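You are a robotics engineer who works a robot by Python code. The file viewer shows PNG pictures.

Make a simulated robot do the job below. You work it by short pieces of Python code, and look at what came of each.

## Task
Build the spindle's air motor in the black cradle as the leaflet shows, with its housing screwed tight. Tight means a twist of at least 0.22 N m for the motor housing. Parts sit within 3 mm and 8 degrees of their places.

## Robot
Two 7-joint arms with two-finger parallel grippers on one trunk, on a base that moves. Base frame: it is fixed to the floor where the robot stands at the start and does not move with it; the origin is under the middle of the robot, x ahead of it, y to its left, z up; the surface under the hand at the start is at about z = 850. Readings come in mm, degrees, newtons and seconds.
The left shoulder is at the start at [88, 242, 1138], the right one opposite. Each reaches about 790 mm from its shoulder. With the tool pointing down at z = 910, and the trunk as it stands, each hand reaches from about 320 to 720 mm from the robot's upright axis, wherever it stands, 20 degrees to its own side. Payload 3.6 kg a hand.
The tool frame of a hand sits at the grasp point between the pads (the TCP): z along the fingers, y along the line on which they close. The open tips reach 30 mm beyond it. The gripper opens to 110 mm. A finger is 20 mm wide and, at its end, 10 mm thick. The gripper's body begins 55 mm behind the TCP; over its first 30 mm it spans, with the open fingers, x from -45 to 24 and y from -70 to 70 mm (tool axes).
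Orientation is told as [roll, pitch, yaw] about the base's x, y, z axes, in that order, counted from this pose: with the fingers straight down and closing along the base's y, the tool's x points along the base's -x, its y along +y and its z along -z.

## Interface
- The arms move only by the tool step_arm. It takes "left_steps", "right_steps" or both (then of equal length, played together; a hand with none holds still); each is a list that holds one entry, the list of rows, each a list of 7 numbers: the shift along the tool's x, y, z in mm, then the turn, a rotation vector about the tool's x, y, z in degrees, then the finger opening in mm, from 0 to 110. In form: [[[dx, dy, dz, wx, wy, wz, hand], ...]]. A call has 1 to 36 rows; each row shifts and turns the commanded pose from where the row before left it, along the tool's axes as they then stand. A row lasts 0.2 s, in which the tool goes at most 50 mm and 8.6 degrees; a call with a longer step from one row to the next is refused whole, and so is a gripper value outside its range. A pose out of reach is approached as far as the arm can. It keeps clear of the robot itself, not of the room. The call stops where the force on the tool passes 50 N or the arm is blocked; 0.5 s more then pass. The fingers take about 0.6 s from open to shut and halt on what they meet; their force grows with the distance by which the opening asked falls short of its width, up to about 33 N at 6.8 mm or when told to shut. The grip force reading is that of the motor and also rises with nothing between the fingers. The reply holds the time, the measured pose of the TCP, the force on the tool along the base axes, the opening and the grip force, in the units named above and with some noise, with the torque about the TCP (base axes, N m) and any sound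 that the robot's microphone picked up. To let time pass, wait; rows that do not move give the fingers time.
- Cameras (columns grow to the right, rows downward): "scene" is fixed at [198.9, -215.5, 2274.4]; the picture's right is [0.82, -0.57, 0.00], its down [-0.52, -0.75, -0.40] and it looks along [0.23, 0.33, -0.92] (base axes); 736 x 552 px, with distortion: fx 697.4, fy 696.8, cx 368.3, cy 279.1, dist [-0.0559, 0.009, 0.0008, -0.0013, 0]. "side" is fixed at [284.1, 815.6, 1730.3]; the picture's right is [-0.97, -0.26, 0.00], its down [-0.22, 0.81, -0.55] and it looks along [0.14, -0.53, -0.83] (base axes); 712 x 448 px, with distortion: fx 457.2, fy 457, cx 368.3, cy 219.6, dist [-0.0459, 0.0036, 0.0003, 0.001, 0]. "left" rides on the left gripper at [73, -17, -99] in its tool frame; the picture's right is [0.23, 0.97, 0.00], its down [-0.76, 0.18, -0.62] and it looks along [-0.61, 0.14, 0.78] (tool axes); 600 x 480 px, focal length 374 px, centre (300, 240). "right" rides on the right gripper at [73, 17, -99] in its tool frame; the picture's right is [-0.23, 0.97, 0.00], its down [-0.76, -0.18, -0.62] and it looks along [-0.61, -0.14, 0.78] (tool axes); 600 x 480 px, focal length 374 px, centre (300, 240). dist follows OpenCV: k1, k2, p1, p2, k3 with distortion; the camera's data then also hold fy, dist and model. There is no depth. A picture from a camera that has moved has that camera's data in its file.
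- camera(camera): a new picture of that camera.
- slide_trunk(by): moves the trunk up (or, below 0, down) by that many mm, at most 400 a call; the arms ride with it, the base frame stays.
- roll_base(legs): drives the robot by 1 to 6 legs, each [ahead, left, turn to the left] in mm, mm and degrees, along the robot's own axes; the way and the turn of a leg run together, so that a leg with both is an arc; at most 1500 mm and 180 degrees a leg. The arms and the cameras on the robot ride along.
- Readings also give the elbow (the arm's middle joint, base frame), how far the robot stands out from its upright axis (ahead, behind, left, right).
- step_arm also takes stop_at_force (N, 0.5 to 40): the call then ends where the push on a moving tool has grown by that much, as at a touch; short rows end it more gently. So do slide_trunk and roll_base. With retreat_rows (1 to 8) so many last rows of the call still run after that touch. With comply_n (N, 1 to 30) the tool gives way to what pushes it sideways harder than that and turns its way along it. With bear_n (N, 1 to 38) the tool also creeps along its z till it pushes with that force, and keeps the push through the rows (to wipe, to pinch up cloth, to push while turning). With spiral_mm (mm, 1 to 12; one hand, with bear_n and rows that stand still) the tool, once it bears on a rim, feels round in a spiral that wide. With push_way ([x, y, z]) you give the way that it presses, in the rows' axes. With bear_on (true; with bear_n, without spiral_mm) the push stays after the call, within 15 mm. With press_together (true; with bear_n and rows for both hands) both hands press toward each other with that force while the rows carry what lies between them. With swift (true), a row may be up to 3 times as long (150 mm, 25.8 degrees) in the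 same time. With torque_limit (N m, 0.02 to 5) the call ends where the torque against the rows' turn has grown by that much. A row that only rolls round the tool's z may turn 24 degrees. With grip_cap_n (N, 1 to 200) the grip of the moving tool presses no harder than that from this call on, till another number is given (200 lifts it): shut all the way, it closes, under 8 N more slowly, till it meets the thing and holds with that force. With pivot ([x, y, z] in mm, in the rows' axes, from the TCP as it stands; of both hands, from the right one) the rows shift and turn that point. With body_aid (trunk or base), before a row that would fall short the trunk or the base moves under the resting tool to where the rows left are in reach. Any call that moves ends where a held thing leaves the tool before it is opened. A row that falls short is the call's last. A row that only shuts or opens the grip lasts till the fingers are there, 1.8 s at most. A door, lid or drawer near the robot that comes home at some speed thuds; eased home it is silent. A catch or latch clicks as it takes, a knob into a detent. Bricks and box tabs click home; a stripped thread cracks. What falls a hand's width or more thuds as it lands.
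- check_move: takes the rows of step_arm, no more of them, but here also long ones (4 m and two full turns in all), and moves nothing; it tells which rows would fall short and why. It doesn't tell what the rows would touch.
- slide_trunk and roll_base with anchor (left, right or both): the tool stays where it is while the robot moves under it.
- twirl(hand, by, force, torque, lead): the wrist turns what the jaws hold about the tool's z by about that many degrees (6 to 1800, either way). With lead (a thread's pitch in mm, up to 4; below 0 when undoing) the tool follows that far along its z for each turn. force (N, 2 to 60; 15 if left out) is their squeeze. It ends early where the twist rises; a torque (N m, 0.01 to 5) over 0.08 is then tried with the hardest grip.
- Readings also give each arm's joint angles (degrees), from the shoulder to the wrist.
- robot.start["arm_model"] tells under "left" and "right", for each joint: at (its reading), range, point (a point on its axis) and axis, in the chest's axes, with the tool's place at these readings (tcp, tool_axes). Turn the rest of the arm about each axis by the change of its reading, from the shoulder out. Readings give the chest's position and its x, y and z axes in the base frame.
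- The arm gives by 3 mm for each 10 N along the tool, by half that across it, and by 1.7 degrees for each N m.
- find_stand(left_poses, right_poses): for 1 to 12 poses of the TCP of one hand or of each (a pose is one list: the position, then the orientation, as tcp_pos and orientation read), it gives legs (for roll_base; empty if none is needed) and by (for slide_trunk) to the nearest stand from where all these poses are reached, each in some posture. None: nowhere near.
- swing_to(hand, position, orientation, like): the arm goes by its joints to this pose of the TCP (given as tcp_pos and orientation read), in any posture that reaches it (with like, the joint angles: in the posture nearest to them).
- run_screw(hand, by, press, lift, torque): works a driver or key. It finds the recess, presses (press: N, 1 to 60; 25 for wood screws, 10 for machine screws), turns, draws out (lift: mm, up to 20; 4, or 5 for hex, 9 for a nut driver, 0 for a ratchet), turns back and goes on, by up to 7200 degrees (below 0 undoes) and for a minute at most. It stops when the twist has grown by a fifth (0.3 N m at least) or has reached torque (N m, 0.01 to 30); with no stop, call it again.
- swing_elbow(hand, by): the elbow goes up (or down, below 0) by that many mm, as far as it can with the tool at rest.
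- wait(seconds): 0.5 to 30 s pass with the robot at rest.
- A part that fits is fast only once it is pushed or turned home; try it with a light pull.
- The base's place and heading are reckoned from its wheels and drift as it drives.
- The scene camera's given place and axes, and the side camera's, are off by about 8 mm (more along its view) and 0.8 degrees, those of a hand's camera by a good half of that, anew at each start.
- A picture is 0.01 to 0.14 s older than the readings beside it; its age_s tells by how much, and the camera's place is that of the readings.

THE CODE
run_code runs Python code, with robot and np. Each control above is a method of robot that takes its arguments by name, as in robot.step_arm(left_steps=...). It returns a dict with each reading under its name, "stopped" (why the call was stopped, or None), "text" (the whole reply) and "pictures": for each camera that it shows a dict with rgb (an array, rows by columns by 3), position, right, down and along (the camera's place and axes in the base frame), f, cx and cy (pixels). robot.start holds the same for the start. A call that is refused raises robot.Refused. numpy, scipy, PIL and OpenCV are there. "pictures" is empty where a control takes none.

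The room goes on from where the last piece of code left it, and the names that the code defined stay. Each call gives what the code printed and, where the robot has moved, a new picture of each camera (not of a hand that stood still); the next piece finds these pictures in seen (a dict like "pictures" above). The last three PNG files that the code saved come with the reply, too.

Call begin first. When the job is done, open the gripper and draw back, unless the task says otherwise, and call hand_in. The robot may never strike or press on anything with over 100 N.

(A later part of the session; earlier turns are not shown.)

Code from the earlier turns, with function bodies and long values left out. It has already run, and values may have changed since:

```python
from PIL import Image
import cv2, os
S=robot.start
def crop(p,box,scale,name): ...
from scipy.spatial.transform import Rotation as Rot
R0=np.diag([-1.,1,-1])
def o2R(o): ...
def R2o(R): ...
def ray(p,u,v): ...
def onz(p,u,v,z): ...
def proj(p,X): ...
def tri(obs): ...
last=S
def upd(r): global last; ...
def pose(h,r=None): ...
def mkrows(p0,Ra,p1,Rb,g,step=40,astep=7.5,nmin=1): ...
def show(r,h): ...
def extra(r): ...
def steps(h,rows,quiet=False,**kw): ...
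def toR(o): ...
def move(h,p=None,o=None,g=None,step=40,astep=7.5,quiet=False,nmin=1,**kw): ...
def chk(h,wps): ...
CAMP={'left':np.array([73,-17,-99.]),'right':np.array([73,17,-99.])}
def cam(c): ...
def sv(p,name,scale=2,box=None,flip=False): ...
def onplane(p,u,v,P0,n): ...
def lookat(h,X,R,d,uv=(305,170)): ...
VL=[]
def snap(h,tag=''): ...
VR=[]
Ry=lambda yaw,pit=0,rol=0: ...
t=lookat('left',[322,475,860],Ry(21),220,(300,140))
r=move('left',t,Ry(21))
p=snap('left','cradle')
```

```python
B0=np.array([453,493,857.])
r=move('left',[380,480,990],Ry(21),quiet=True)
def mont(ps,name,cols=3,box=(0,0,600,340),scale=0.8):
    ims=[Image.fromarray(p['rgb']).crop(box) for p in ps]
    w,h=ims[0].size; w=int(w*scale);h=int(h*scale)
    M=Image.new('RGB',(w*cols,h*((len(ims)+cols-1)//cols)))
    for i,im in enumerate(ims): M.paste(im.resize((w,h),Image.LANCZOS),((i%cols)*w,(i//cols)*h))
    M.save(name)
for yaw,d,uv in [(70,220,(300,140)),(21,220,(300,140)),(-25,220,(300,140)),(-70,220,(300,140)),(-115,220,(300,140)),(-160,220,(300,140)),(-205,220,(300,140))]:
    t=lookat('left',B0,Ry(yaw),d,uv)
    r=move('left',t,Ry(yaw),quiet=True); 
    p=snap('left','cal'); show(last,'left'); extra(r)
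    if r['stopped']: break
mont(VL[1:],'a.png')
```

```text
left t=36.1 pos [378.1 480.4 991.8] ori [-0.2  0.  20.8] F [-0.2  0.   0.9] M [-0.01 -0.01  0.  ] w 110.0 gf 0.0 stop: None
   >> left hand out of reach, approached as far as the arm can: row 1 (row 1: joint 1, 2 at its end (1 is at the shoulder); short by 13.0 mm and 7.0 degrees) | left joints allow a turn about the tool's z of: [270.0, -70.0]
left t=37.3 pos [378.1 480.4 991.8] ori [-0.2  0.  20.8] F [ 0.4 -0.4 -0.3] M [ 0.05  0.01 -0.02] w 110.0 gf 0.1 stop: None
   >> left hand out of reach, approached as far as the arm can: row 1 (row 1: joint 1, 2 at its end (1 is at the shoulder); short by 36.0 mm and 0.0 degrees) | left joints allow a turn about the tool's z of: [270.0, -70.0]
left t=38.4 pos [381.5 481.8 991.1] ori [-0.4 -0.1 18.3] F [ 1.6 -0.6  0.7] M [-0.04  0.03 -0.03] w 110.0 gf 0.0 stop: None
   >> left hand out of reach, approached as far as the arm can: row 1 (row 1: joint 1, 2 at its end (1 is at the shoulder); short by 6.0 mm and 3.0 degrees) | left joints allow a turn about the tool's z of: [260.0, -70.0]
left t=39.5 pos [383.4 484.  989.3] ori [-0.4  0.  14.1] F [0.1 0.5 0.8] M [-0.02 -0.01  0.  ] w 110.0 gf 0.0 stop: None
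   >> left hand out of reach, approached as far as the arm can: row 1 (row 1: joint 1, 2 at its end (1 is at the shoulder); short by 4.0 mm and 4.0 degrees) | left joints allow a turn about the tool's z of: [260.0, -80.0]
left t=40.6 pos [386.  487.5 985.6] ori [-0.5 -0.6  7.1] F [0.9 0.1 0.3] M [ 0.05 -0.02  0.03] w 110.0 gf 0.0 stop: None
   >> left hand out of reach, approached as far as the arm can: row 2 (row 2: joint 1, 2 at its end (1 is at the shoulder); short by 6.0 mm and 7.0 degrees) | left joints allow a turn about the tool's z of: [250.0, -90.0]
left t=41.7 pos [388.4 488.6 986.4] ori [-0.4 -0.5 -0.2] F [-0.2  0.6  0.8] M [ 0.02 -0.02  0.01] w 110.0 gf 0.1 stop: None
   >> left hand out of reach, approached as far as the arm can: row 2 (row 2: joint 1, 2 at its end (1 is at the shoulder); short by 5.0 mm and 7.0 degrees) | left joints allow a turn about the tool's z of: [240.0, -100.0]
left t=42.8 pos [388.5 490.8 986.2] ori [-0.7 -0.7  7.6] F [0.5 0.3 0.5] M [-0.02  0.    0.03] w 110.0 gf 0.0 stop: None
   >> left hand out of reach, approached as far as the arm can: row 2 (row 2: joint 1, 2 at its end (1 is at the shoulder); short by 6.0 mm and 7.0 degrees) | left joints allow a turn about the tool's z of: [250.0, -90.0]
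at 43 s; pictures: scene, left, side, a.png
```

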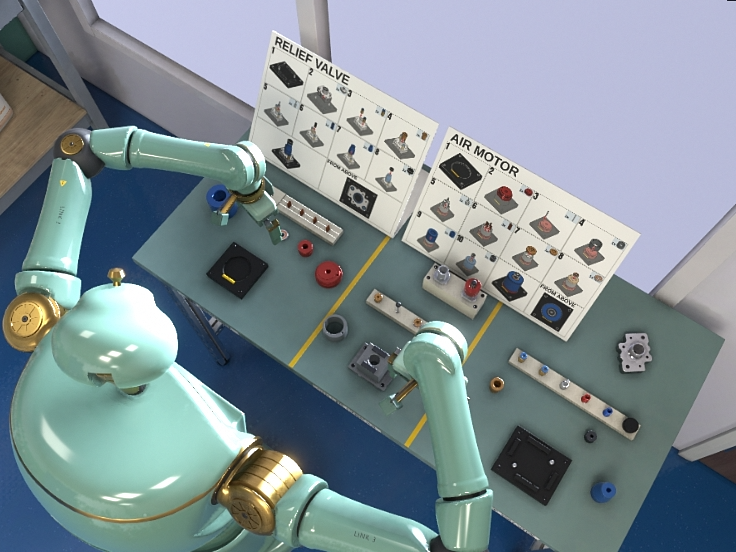

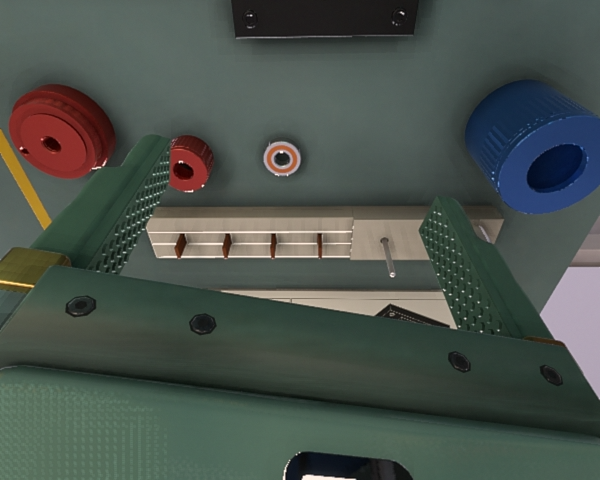

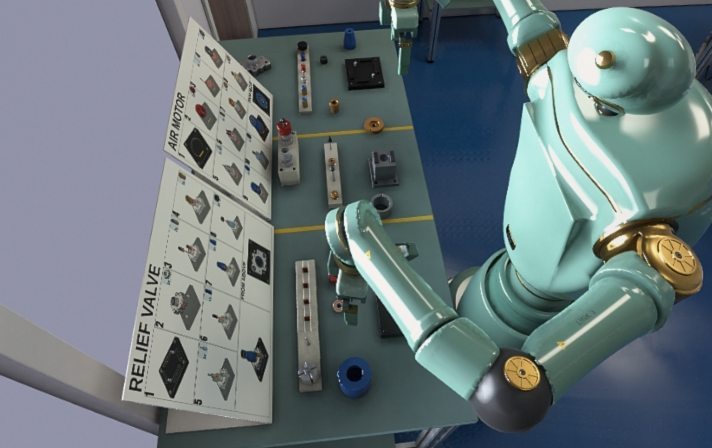

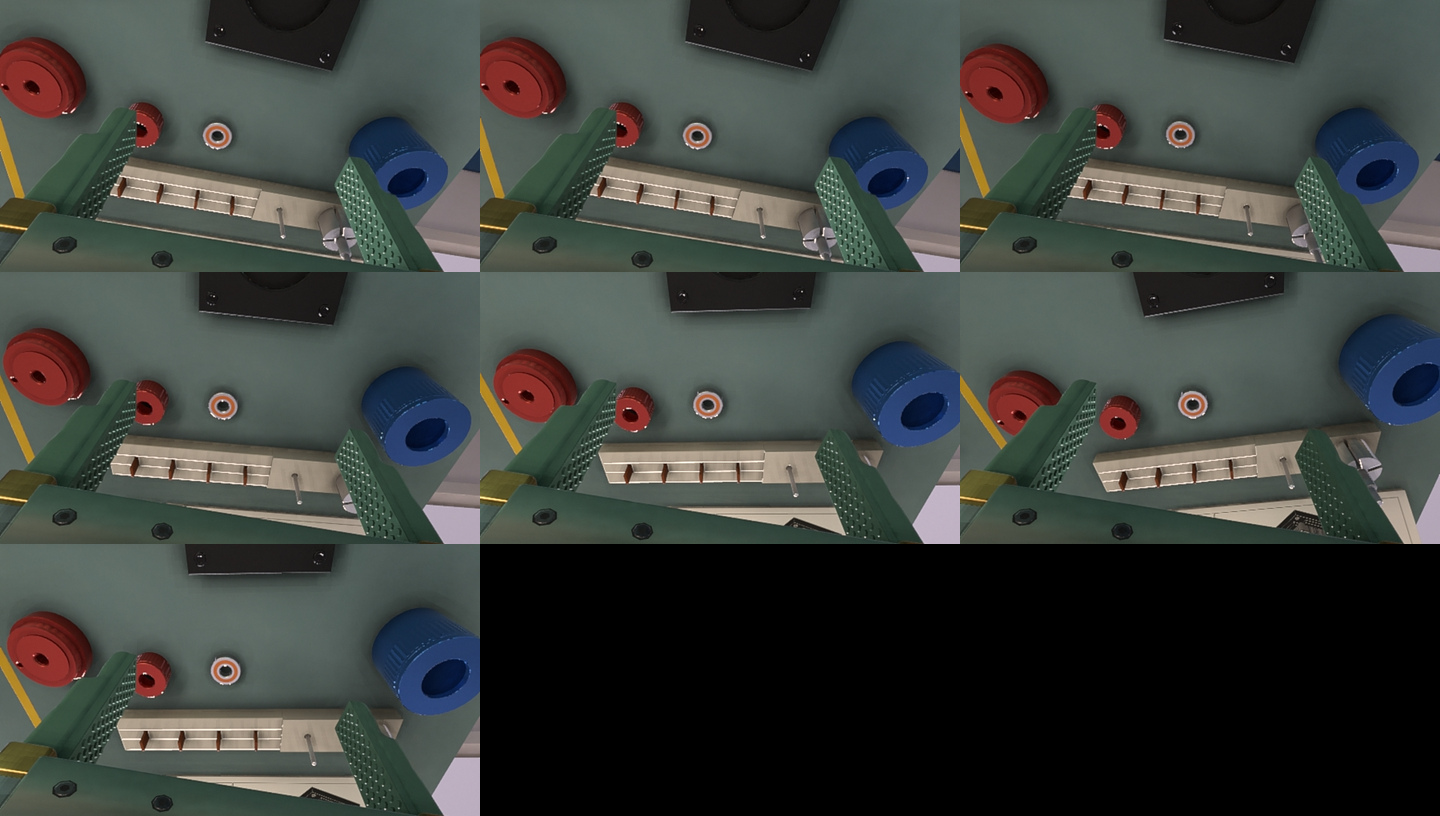

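```python
print(last['text'])
AM=S['arm_model']
def fk(h,q,r=None,allp=False):
    m=AM[h]; r=r or last
    T=np.eye(4); pts=[]
    for i in range(7):
        a=np.array(m['axis'][i]);a=a/np.linalg.norm(a);c=np.array(m['point'][i])
        pts.append((T@np.r_[c,1])[:3])
        Ri=Rot.from_rotvec(a*np.radians(q[i]-m['at'][i])).as_matrix()
        Ti=np.eye(4);Ti[:3,:3]=Ri;Ti[:3,3]=c-Ri@c
        T=T@Ti
    C=np.array(r['chest axes']).T; cp=np.array(r['chest position'])
    p=cp+C@(T@np.r_[m['tcp'],1])[:3]; R=C@T[:3,:3]@np.array(m['tool_axes']).T
    if allp: return p,R,[cp+C@x for x in pts]
    return p,R
for h in ('left','right'):
    p_,R_=fk(h,last[h+'_joint angles']); print(p_,R2o(R_),last[h+'_tcp_pos'],last[h+'_orientation'])
from scipy.optimize import least_squares
def ik(h,p,R,q0,w=0.02):
    rg=np.array(AM[h]['range'])
    mid=rg.mean(1); half=(rg[:,1]-rg[:,0])/2
    def f(q):
        pp,RR=fk(h,q)
        return np.r_[pp-p,200*Rot.from_matrix(RR@R.T).as_rotvec(),w*10*((q-mid)/half)**3]
    s=least_squares(f,np.clip(q0,rg[:,0]+1,rg[:,1]-1),bounds=(rg[:,0],rg[:,1]))
    return s.x,np.linalg.norm(s.fun[:6])
rng=np.random.default_rng(0)
rg=np.array(AM['left']['range'])
for P_ in ([322,475,900],[470,650,920],[410,225,900]):
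    sols=[]
    for k in range(25):
        q,e=ik('left',np.array(P_,float),Ry(21),rng.uniform(rg[:,0],rg[:,1]))
        if e<0.5 and not any(np.abs(q-s).max()<10 for s in sols): sols.append(q)
    print(P_)
    for q in sols: print('  ',q.round(0),fk('left',q,allp=True)[2][3].round(0))
```

```text
time_s: 42.8
left_tcp_pos: [388.5, 490.8, 986.2]
left_orientation: [-0.7, -0.7, 7.6]
left_wrist_force: [0.5, 0.3, 0.5]
left_mean force: [0.17, -0.22, 0.0]
left_moment: [-0.02, 0.0, 0.03]
left_gripper_width: 110.0
left_grip_force: 0.0
left_joint angles: [-66.3, 146.8, 79.0, 98.2, 131.1, -100.6, 80.5]
left_elbow: [155.7, 662.5, 1196.8]
right_tcp_pos: [440.0, -20.0, 1119.8]
right_orientation: [-0.2, -0.1, 21.1]
right_wrist_force: [0.6, 0.0, -0.1]
right_mean force: [-0.1, -0.17, -0.07]
right_moment: [-0.02, -0.02, 0.02]
right_gripper_width: 110.0
right_grip_force: 0.2
right_joint angles: [158.1, 73.3, -120.4, 120.5, 163.3, -131.0, 94.3]
right_elbow: [309.8, -265.5, 1231.3]
trunk travel left (down, up): [-256.0, 507.0]
robot x, y, heading: [-36.4, 170.9, 21.7]
stands out: [567.0, 300.0, 457.0, 605.0]
chest position: [27.0, 195.1, 1144.8]
chest axes: [[0.9127, 0.3629, -0.1878], [-0.3694, 0.9293, 0.0001], [0.1745, 0.0693, 0.9822]]
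[389.47 490.87 986.36] [-0.79 -0.84  7.61] [388.5, 490.8, 986.2] [-0.7, -0.7, 7.6]
[ 439.59  -20.67 1120.53] [-0.14 -0.07 21.14] [440.0, -20.0, 1119.8] [-0.2, -0.1, 21.1]
[322, 475, 900]
   [ 108.   38. -109.  115. -117.   89. -131.] [ 135.  682. 1167.]
   [  96.   40.  -94.  115.  116. -103.  106.] [ 127.  687. 1118.]
   [-59. 147.  56. 115. 117. -74.  95.] [ 145.  664. 1219.]
[470, 650, 920]
   [105. -23. 107.  54.  49.  96. 121.] [ 268.  447. 1154.]
   [  96.   28.  -87.   54. -128.  107.  171.] [ 181.  643. 1120.]
   [  90.   26.  -72.   54.  113. -116.   63.] [ 181.  639. 1096.]
   [ 74.  -9.  24.  54.  93. 146. 106.] [ 238.  497. 1027.]
[410, 225, 900]
   [ 104.   -9. -103.   79. -112.   92. -121.] [ 266.  468. 1152.]
   [  68.  -14.  -61.   79.  164.  152. -169.] [230. 429. 990.]
   [  94.   -8.  -92.   79.  118. -106.  120.] [ 263.  474. 1106.]
at 43 s; pictures: none, as the robot has not moved
```

```python
r=move('left',[300,520,1100],Ry(10))
q0=np.array(last['left_joint angles']); print(q0)
pT=np.array([280,520,1120.])
q1,e=ik('left',pT,Ry(10),[96,40,-94,115,116,-103,106],w=0.02); print(q1,e)
for s in np.linspace(0,1,9):
    p_,R_,pts=fk('left',q0+(q1-q0)*s,allp=True); print(round(s,2),p_.round(0),R2o(R_).round(0),pts[3].round(0),pts[5].round(0))
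```

```text
left t=44.1 pos [ 300.8  519.5 1099.6] ori [-0.1 -0.3  9.7] F [-0.1  0.   0.5] M [-0.01  0.    0.  ] w 110.0 gf 0.1 stop: None
   >> left joints allow a turn about the tool's z of: [280.0, -110.0]
[ -41.7  134.8   71.5  111.6  151.6 -108.    84.6]
[ 133.42   48.57  -97.4   113.96  157.39 -119.75   94.74] 0.0002676686359820493
0.0 [ 301.  520. 1101.] [-0. -0. 10.] [  64.  687. 1280.] [ 300.  521. 1291.]
0.12 [ 257.  619. 1133.] [ 2. -5. 27.] [ -28.  698. 1299.] [ 245.  606. 1323.]
0.25 [ 202.  681. 1139.] [-4. -6. 41.] [-105.  705. 1273.] [ 178.  679. 1328.]
0.38 [ 172.  703. 1117.] [-14.  -3.  48.] [-145.  714. 1218.] [ 132.  727. 1301.]
0.5 [ 181.  687. 1088.] [-23.   2.  46.] [-139.  725. 1161.] [ 131.  744. 1263.]
0.62 [ 217.  644. 1076.] [-29.   4.  37.] [ -93.  736. 1127.] [ 172.  724. 1243.]
0.75 [ 253.  588. 1084.] [-27.   3.  25.] [ -29.  740. 1134.] [ 225.  670. 1253.]
0.88 [ 274.  539. 1100.] [-17.   2.  15.] [  29.  729. 1183.] [ 265.  594. 1282.]
1.0 [ 280.  520. 1120.] [-0. -0. 10.] [  57.  699. 1262.] [ 280.  520. 1310.]
at 44 s; pictures: scene, left, side
```

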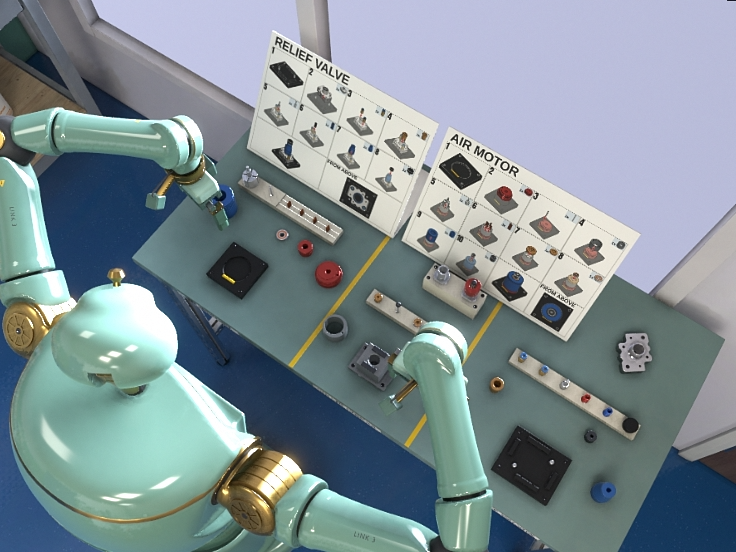

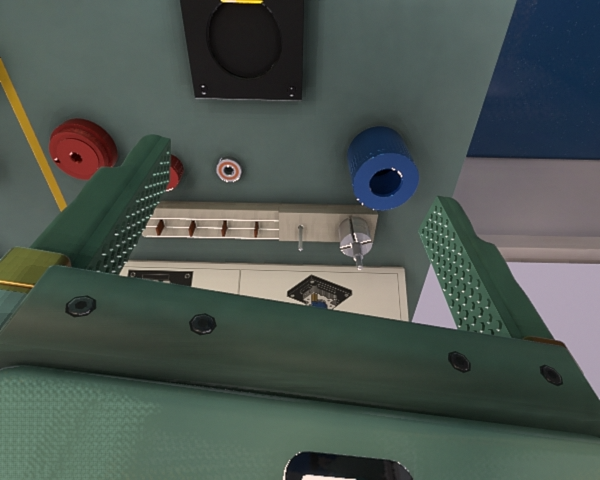

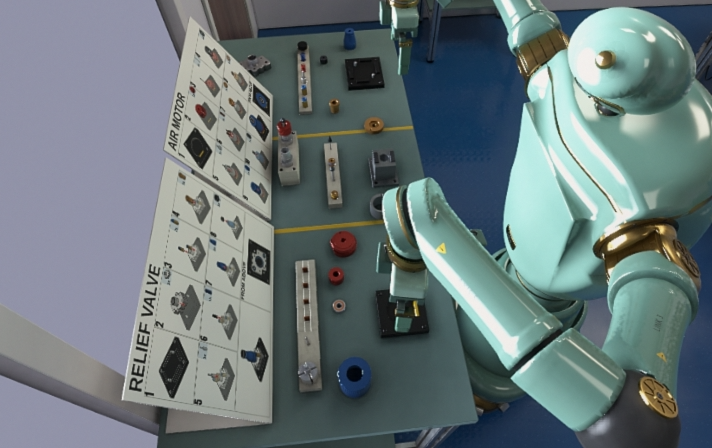

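```python
r=upd(robot.swing_to(hand='left',position=pT.tolist(),orientation=[0,0,10],like=q1.round(1).tolist())); show(r,'left'); extra(r); print(r['left_joint angles'])
def short(r): return 'out of reach' in r['text']
if r['left_joint angles'][0]>60:
  r=move('left',[380,480,1010],Ry(21),quiet=True)
  for yaw,d,uv in [(70,220,(300,140)),(21,220,(300,140)),(-25,220,(300,140)),(-70,220,(300,140)),(-115,220,(300,140)),(-160,220,(300,140))]:
    t=lookat('left',B0,Ry(yaw),d,uv)
    r=move('left',t,Ry(yaw),quiet=True); 
    p=snap('left','cal'); show(last,'left'); extra(r); print(last['left_joint angles'])
    if r['stopped'] or short(r): break
mont(VL[8:],'a.png')
```

```text
left t=49.5 pos [ 279.7  520.9 1118.7] ori [-0.3  0.1 10. ] F [-0.1  0.1  0.7] M [-0.01  0.01  0.01] w 110.0 gf 0.0 stop: None
[134.3, 48.6, -98.4, 113.9, 157.4, -118.9, 93.8]
left t=53.2 pos [450.7 478.3 957.8] ori [-0.1 -0.1 69.8] F [ 0.  -0.2 -0.7] M [-0.04  0.   -0.02] w 110.0 gf 0.2 stop: None
   >> left joints allow a turn about the tool's z of: [340.0, -60.0]
[114.7, 20.5, -110.3, 80.6, 133.0, -92.4, 131.9]
left t=55.4 pos [440.4 486.5 959.3] ori [-0.2  0.  21.3] F [ 0.3 -1.5  0.9] M [-0.02  0.01 -0.01] w 110.0 gf 0.1 stop: None
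   >> left joints allow a turn about the tool's z of: [290.0, -110.0]
[108.8, 24.4, -100.6, 83.0, 129.3, -100.6, 88.2]
left t=57.7 pos [441.  496.6 959.6] ori [  0.    0.4 -24.8] F [ 0.1 -0.4  0.2] M [ 0.   -0.03  0.04] w 110.0 gf 0.1 stop: None
   >> left joints allow a turn about the tool's z of: [240.0, -160.0]
[103.2, 25.7, -92.0, 82.4, 127.2, -108.9, 45.2]
left t=59.9 pos [445.  503.8 957.9] ori [  0.3  -0.1 -70.2] F [-0.5 -0.4  1.3] M [-0.01  0.01  0.02] w 110.0 gf 0.0 stop: None
   >> left joints allow a turn about the tool's z of: [200.0, -200.0]
[97.5, 25.8, -83.3, 81.3, 124.6, -116.0, 2.0]
left t=62.0 pos [455.8 506.8 958.4] ori [   0.     0.  -115.1] F [-0.9 -0.2  0.9] M [0.   0.01 0.01] w 110.0 gf 0.1 stop: None
   >> left joints allow a turn about the tool's z of: [150.0, -250.0]
[92.7, 23.0, -75.0, 77.0, 123.1, -123.9, -41.4]
left t=64.0 pos [464.9 500.4 960.9] ori [  -0.2    0.  -159.8] F [0.7 0.7 0.4] M [0.02 0.01 0.01] w 110.0 gf 0.1 stop: None
   >> left joints allow a turn about the tool's z of: [100.0, -300.0]
[87.9, 19.0, -65.7, 74.2, 121.4, -133.5, -81.9]
at 64 s; pictures: scene, left, side, a.png
```

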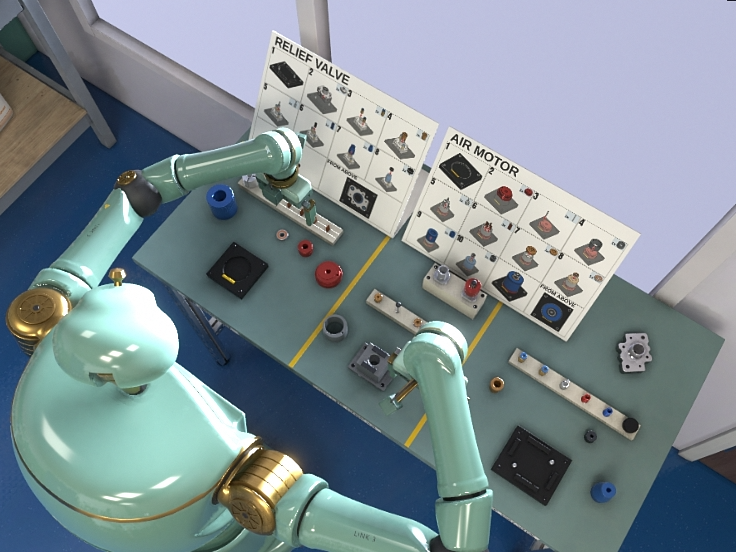

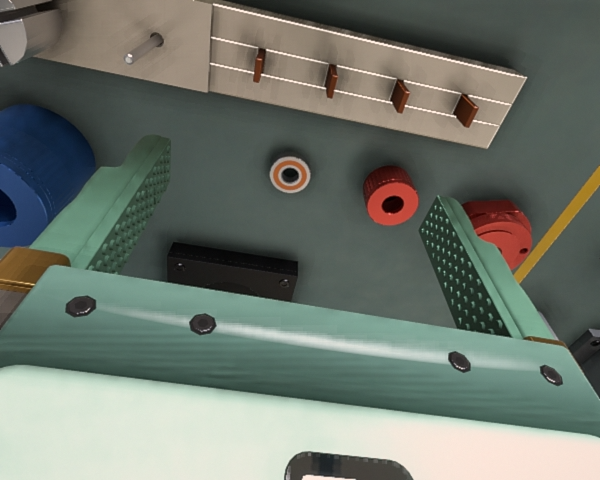

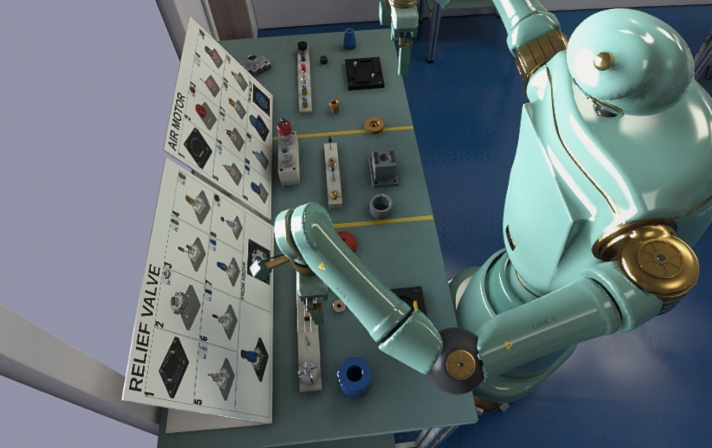

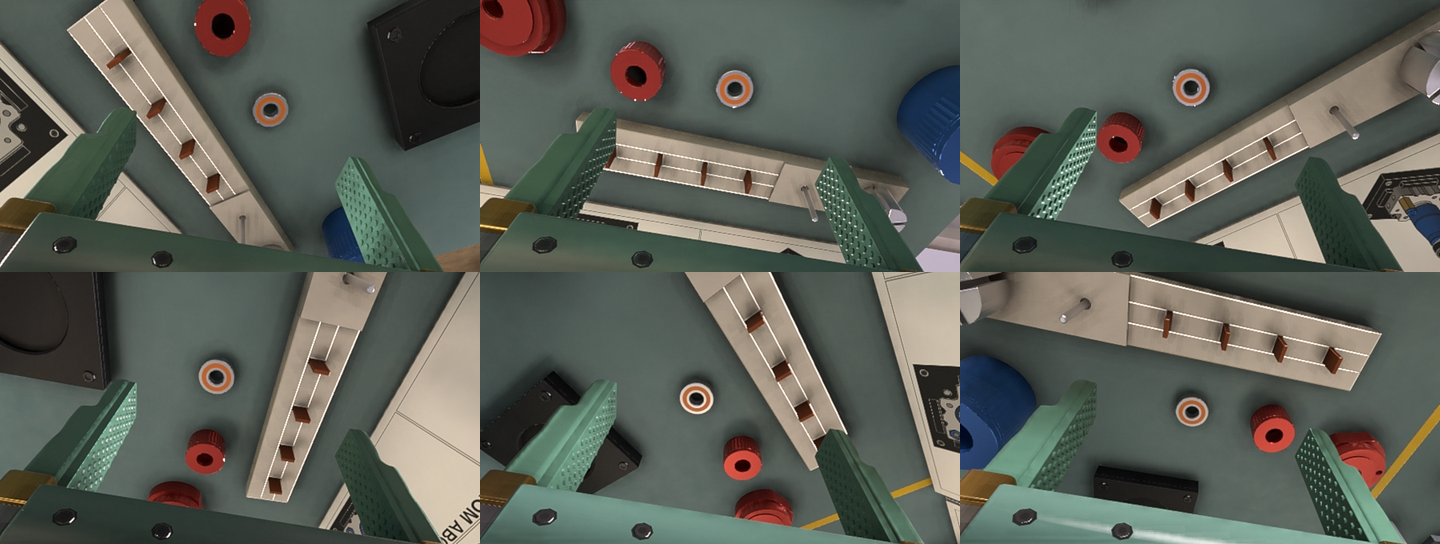

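```python
def tilt(yaw,pit=0,rol=0):
    # tilt about the yawed axes
    return Rot.from_euler('z',yaw,degrees=True).as_matrix()@Rot.from_euler('xy',[rol,pit],degrees=True).as_matrix()@R0
n0=len(VL)
r=move('left',[440,490,990],Ry(-70),quiet=True)
for R_,d,uv in [(tilt(21,-30),260,(300,120)),(tilt(21,20),220,(300,220)),(tilt(21,0,25),250,(300,60)),(tilt(21,0,-25),260,(330,220)),(tilt(21,0,0),300,(120,80)),(tilt(21,0,0),300,(480,80))]:
    t=lookat('left',B0,R_,d,uv); print(t)
    assert t[2]>955
    r=move('left',t,R_,quiet=True); 
    p=snap('left','cal'); show(last,'left'); extra(r); print(last['left_joint angles'])
    if r['stopped']: break
mont(VL[n0:],'a.png')
```

```text
[372.71 458.54 972.61]
left t=70.4 pos [374.  458.  972.6] ori [ -0.3 -29.9  21.2] F [ 0.   0.1 -0.6] M [ 0.   -0.04  0.01] w 110.0 gf 0.1 stop: None
   >> left joints allow a turn about the tool's z of: [290.0, -50.0]
[108.1, 36.5, -97.6, 125.4, 93.5, -100.4, 122.2]
[436.9  474.34 949.7 ]
Traceback (most recent call last):
  File "code19", line 9, in <module>
    assert t[2]>955
           ^^^^^^^^
AssertionError
at 70 s; pictures: scene, left, side
```

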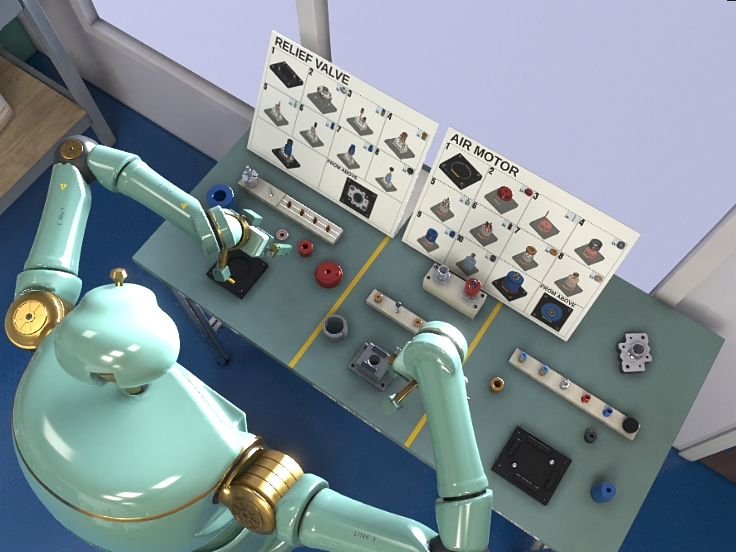

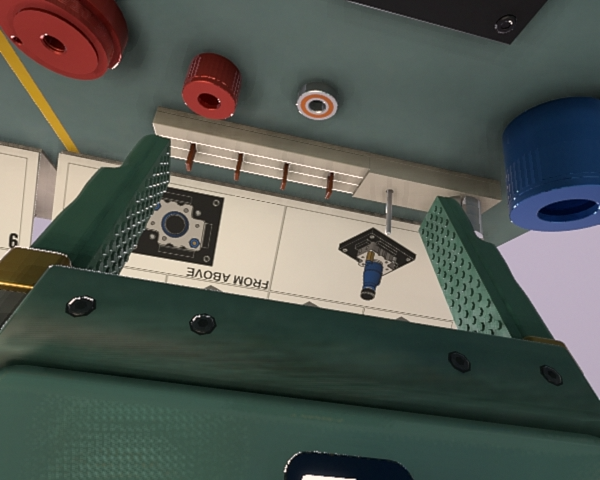

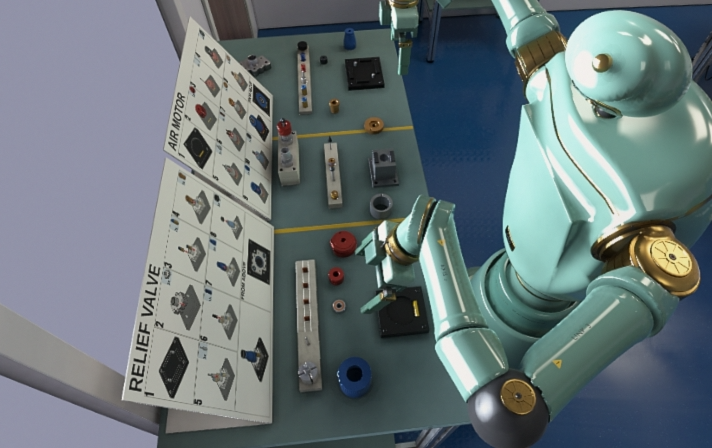

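```python
for R_,d,uv in [(tilt(21,20),240,(300,220)),(tilt(21,0,25),270,(300,60)),(tilt(21,0,-25),280,(330,220)),(tilt(21,0,0),300,(120,80)),(tilt(21,0,0),300,(480,80))]:
    t=lookat('left',B0,R_,d,uv); 
    while t[2]<975: d+=10; t=lookat('left',B0,R_,d,uv)
    print(t)
    r=move('left',t,R_,quiet=True); 
    p=snap('left','cal'); show(last,'left'); extra(r); print(last['left_joint angles'])
    if r['stopped']: break
mont(VL[n0:],'a.png')
```

```text
[431.12 467.94 978.43]
left t=72.7 pos [431.6 467.4 977.5] ori [ 0.  19.9 20.7] F [ 0.3  0.2 -0.8] M [-0.01  0.01 -0.03] w 110.0 gf 0.1 stop: None
   >> left joints allow a turn about the tool's z of: [290.0, -90.0]
[108.8, 15.6, -100.5, 65.0, 157.7, -123.0, 90.6]
[ 489.09  436.47 1007.34]
left t=74.8 pos [ 488.3  436.4 1008.1] ori [25.   0.3 21.2] F [-0.7 -0.3  0.9] M [ 0.01 -0.02 -0.01] w 110.0 gf 0.0 stop: None
   >> left joints allow a turn about the tool's z of: [290.0, -90.0]
[115.4, -5.4, -109.8, 51.1, 146.1, -129.7, 98.0]
[371.7  479.78 990.15]
left t=77.3 pos [372.8 479.9 992. ] ori [-24.6  -0.3  21. ] F [-0.1  0.1  0.4] M [-0.01  0.   -0.01] w 110.0 gf 0.1 stop: None
   >> left joints allow a turn about the tool's z of: [300.0, -130.0]
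[101.2, 47.0, -85.1, 106.8, 129.5, -87.4, 83.4]
[ 385.29  594.43 1021.88]
left t=79.0 pos [ 384.3  594.3 1020.4] ori [-0.3  0.2 20.8] F [-0.2  0.1  0.2] M [0.01 0.03 0.  ] w 110.0 gf 0.1 stop: None
   >> left joints allow a turn about the tool's z of: [290.0, -120.0]
[113.6, 42.6, -95.0, 90.0, 137.4, -114.4, 84.2]
[ 521.97  393.97 1022.68]
left t=81.4 pos [ 524.3  395.5 1021.3] ori [-0.2  0.  21.3] F [0.3 0.2 0.5] M [-0.02  0.02  0.01] w 110.0 gf 0.0 stop: None
   >> left joints allow a turn about the tool's z of: [280.0, -100.0]
[111.3, -1.5, -94.8, 48.5, 138.4, -113.5, 86.8]
at 81 s; pictures: scene, left, side, a.png
```

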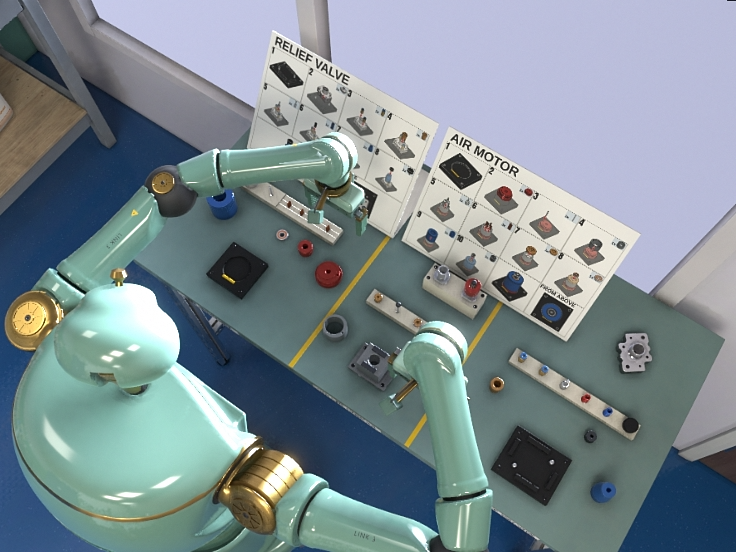

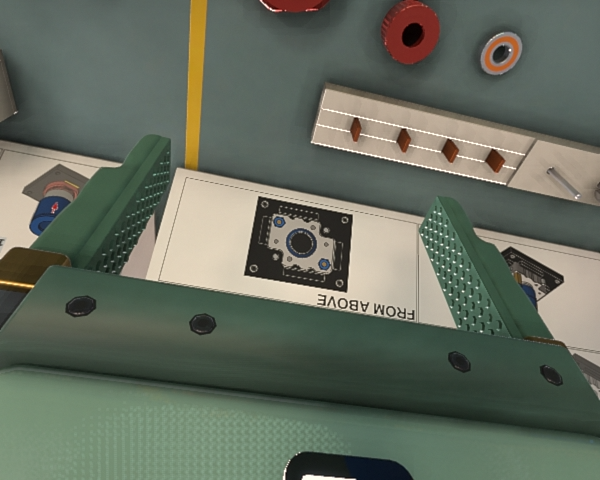

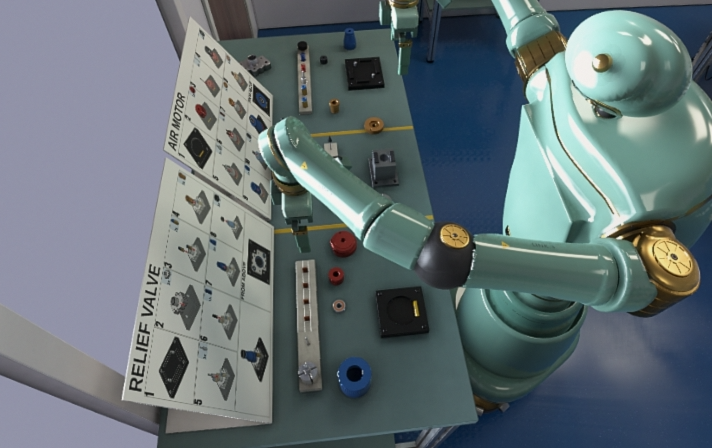

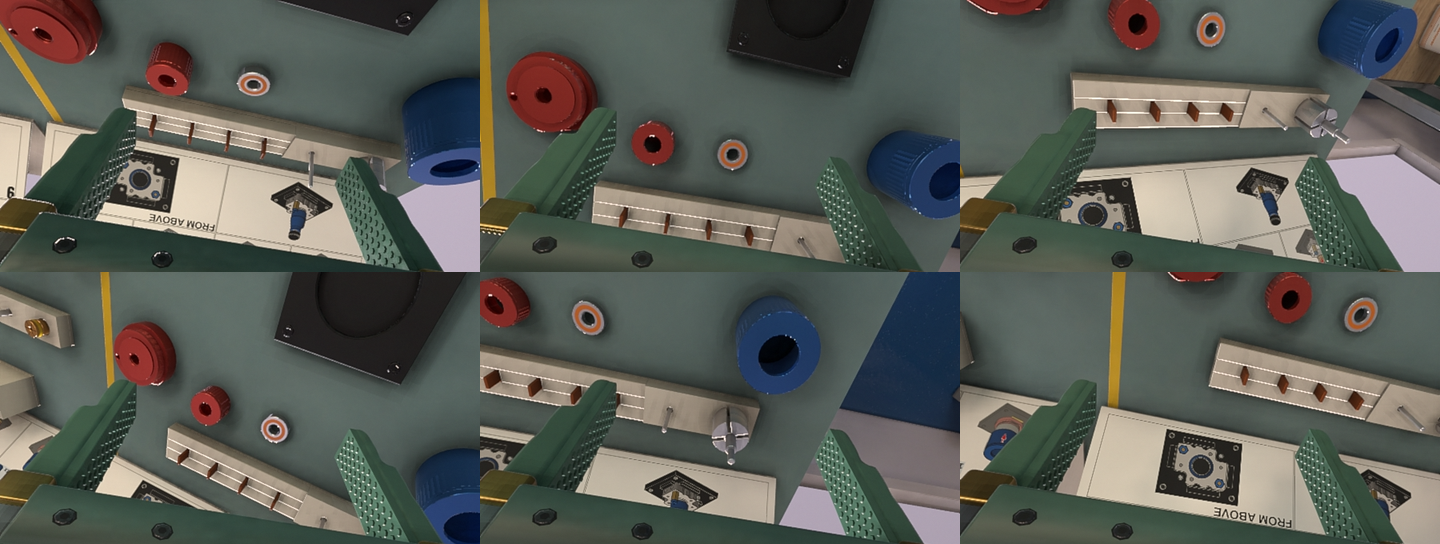

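```python
from scipy.ndimage import map_coordinates, gaussian_filter
import scipy.ndimage as ndi
CAL={'left':np.zeros(7),'right':np.zeros(7)}
def cc(p,c=None):
    """corrected camera"""
    if c is None: c=CAL[p['hand']]
    A=np.stack([p['right'],p['down'],p['along']],1)
    U,_,Vt=np.linalg.svd(A);A=U@Vt
    A2=A@Rot.from_rotvec(np.radians(c[3:6])).as_matrix()
    q=dict(p); q['position']=np.array(p['position'])+A@c[:3]; q['right'],q['down'],q['along']=A2.T; q['f']=p['f']*(1+c[6]/100)
    return q
def ringpts(p,guess):
    im=p['rgb'].astype(float); o=(im[...,0]-im[...,2])/(im.sum(2)/3+20)
    u,v=proj(p,guess)[0]
    m=(o>0.45)&(im[...,0]>110)&(im[...,1]>0.42*im[...,0])
    lab,n=ndi.label(ndi.binary_closing(m,iterations=1)); best=None
    for i in range(1,n+1):
        yy,xx=np.nonzero(lab==i)
        if len(xx)<60: continue
        d=np.hypot(xx.mean()-u,yy.mean()-v)
        if d<45 and (best is None or d<best[0]): best=(d,xx,yy)
    if best is None: return None
    _,xx,yy=best
    (cx,cy),(a,b),ang=cv2.fitEllipse(np.stack([xx,yy],1).astype(np.float32))
    o2=np.clip(im[...,0]-im[...,2],0,None)
    pts=[]
    for th in np.linspace(0,2*np.pi,36,endpoint=False):
        e=np.array([a/2*np.cos(th),b/2*np.sin(th)]); c,s=np.cos(np.radians(ang)),np.sin(np.radians(ang)); e=np.array([c*e[0]-s*e[1],s*e[0]+c*e[1]])
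        t=np.linspace(0.6,1.4,41); P_=np.array([cx,cy])+t[:,None]*e
        w=map_coordinates(o2,[P_[:,1],P_[:,0]],order=1); w=np.clip(w-0.5*w.max(),0,None)
        pts.append((P_*w[:,None]).sum(0)/w.sum())
    return np.array(pts)
obsL=[(p,ringpts(p,[452,490,857])) for p in VL]
obsL=[o for o in obsL if o[1] is not None]; print(len(obsL),len(VL))
def backz(q,pts,z):
    d=q['along']+((pts[:,:1]-q['cx'])/q['f'])*q['right']+((pts[:,1:]-q['cy'])/q['f'])*q['down']
    return q['position']+d*((z-q['position'][2])/d[:,2:])
def resL(x,obs,usef=False):
    c=x[:7].copy()
    if not usef: c[6]=0
    out=[]
    for p,pts in obs:
        X=backz(cc(p,c),pts,x[9]); out.append(np.hypot(X[:,0]-x[7],X[:,1]-x[8])-x[10])
    return np.concatenate(out+[x[:3]*0.01,x[3:7]*0.05])
for usef in (False,True):
    s=least_squares(resL,np.r_[np.zeros(7),452,490,857,7.5],args=(obsL,usef),loss='soft_l1',f_scale=0.3); print(s.x,np.std(s.fun))
    if not usef: xL=s.x.copy()
CAL['left']=xL[:7]
for p,pts in obsL:
    X=backz(cc(p),pts,xL[9]); print(R2o(p['R']).round(0),(X.mean(0)-xL[7:10]).round(2))
```

```text
20 20
[ -3.77  -2.33 -12.19  -0.75   0.49   0.02  -0.   430.6  488.72 858.41   9.05] 0.3547791990081371
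[ -3.83  -2.6   -9.8   -0.82   0.5    0.02  -1.   430.61 488.71 858.42   9.05] 0.3528280701735234
[-0.  0. 21.] [-0.25  0.08 -0.  ]
[-0.  0. 21.] [-0.09 -0.17 -0.  ]
[-0.  0. 21.] [-0.18 -0.21 -0.  ]
[-0. -0. 18.] [-0.23  0.47 -0.  ]
[-0.  0. 14.] [ 0.36 -0.42 -0.  ]
[-0. -1.  7.] [-0.36  0.11 -0.  ]
[-0. -0. -0.] [ 0.08  0.52 -0.  ]
[-1. -1.  8.] [ 0.49 -0.65 -0.  ]
[-0. -0. 70.] [ 0.61 -0.13 -0.  ]
[-0.  0. 21.] [-0.12 -0.01 -0.  ]
[  0.   0. -25.] [-0.43  0.4  -0.  ]
[  0.  -0. -70.] [-0.54  0.18 -0.  ]
[   0.    0. -115.] [-0.39 -0.42 -0.  ]
[  -0.    0. -160.] [ 0.38 -0.19 -0.  ]
[ -0. -30.  21.] [ 0.22 -1.01 -0.  ]
[ 0. 20. 21.] [ 0.04  0.08 -0.  ]
[25.  0. 21.] [-0.27  0.15 -0.  ]
[-25.  -0.  21.] [-0.66  0.02 -0.  ]
[-0.  0. 21.] [-0.05 -0.34 -0.  ]
[-0.  0. 21.] [ 0.24  0.07 -0.  ]
at 81 s; pictures: none, as the robot has not moved
```

```python
from PIL import ImageDraw
def view(p,box,scale,name,draw=None,pts=None,flip=False,gain=1.0,gamma=1.0,grid=0):
    a=p['rgb'].astype(float)/255
    a=(np.clip(a*gain,0,1)**gamma*255).astype(np.uint8)
    box=[int(b) for b in box]
    im=Image.fromarray(a).crop(box); im=im.resize((int(im.width*scale),int(im.height*scale)),Image.BICUBIC)
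    d=ImageDraw.Draw(im)
    T=lambda uv:[((u+0.5-box[0])*scale,(v+0.5-box[1])*scale) for u,v in uv]
    cols=['lime','cyan','yellow','magenta','orange','white']
    for i,L in enumerate(draw or []):
        for (x,y) in T(L): d.ellipse([x-1,y-1,x+1,y+1],fill=cols[i%6])
    for i,L in enumerate(pts or []):
        (x,y),=T([L]); d.line([x-5,y,x+5,y],fill=cols[i%6]); d.line([x,y-5,x,y+5],fill=cols[i%6])
    if grid:
        for u in range((box[0]//grid+1)*grid,box[2],grid):
            x=(u+0.5-box[0])*scale; d.line([x,0,x,8],fill='white'); d.text((x+2,8),str(u),fill='white')
        for v in range((box[1]//grid+1)*grid,box[3],grid):
            y=(v+0.5-box[1])*scale; d.line([0,y,8,y],fill='white'); d.text((10,y-5),str(v),fill='white')
    if flip: im=im.rotate(180)
    if name: im.save(name)
    return im
p=VL[9]; q=cc(p)
tips=[p['tcp']+p['R']@np.array([x,y,30]) for x in (10,-10) for y in (55,-55)]
print(proj(q,tips),proj(p,tips))
print('cam in tool',p['R'].T@(q['position']-p['tcp']))
view(p,(100,100,500,300),3.5,'a.png',pts=list(proj(q,tips)),grid=20);
```

```text
[[434.78 193.72]
 [176.36 138.84]
 [415.38 229.14]
 [175.   182.27]] [[440.02 189.47]
 [159.06 129.21]
 [419.08 228.29]
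 [159.14 177.11]]
cam in tool [  81.3   -23.21 -108.32]
at 81 s; pictures: a.png
```

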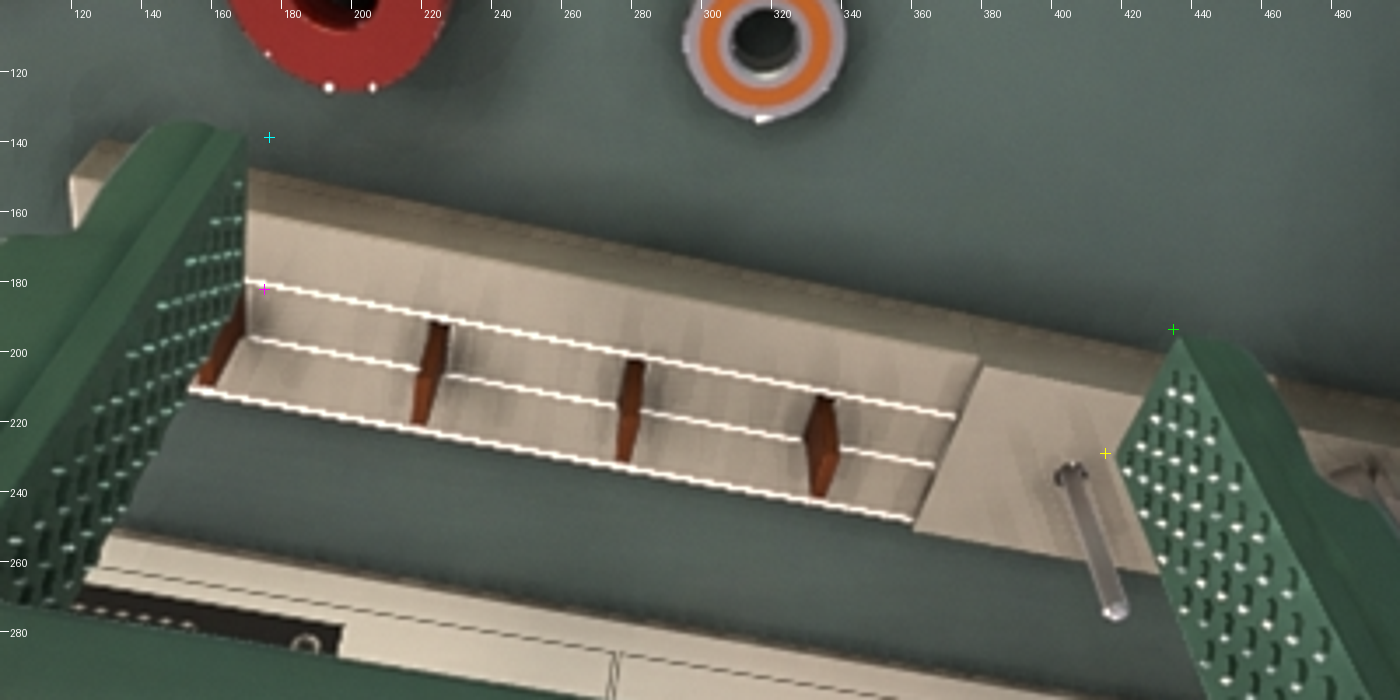

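```python
CT={}
def setCT(h,p):
    q=cc(p); CT[h]=(p['R'].T@(q['position']-p['tcp']), p['R'].T@np.stack([q['right'],q['down'],q['along']],1))
setCT('left',VL[9])
def lookat(h,X,R,d,uv=(300,170)):
    if h in CT: cp,A=CT[h]
    else:
        s=1 if h=='right' else -1
        A=np.array([[-0.23*s,0.97,0],[-0.76,-0.18*s,-0.62],[-0.61,-0.14*s,0.78]]).T; cp=CAMP[h]
    v=A@np.array([(uv[0]-300)/374,(uv[1]-240)/374,1]); v/=np.linalg.norm(v)
    return np.array(X)-R@v*d-R@cp
print(onz(cc(VL[15]),79,120,875))
RED0=onz(cc(VL[15]),79,120,875)
n0=len(VL)
for R_,d,uv in [(tilt(21,0),200,(300,130)),(tilt(-60,0),200,(300,130)),(tilt(-150,0),200,(300,130)),]:
    t=lookat('left',RED0,R_,d,uv); print(t)
    r=move('left',t,R_,quiet=True); 
    p=snap('left','red'); show(last,'left'); extra(r)
    if r['stopped']: break
mont(VL[n0:],'a.png',cols=2,box=(190,20,410,240),scale=3.2)
```

```text
[465.57 346.69 875.  ]
[469.51 352.54 950.87]
left t=82.9 pos [468.4 354.2 950.3] ori [ 0.2  0.1 20.9] F [-0.5  0.8 -0.6] M [-0.01 -0.03 -0.01] w 110.0 gf 0.1 stop: None
   >> left joints allow a turn about the tool's z of: [300.0, -100.0]
[471.95 343.71 950.87]
left t=86.0 pos [470.7 340.9 951.9] ori [  0.   -0.1 -59.8] F [-0.3  0.8  0.2] M [-0.01 -0.01  0.  ] w 110.0 gf 0.2 stop: None
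   >> left joints allow a turn about the tool's z of: [220.0, -180.0]
[462.59 340.3  950.87]
left t=89.4 pos [463.8 342.3 950.4] ori [   0.     0.2 -150.2] F [-0.4  0.1  0.2] M [ 0.    0.   -0.01] w 110.0 gf 0.1 stop: None
   >> left joints allow a turn about the tool's z of: [130.0, -270.0]
at 89 s; pictures: scene, left, side, a.png
```

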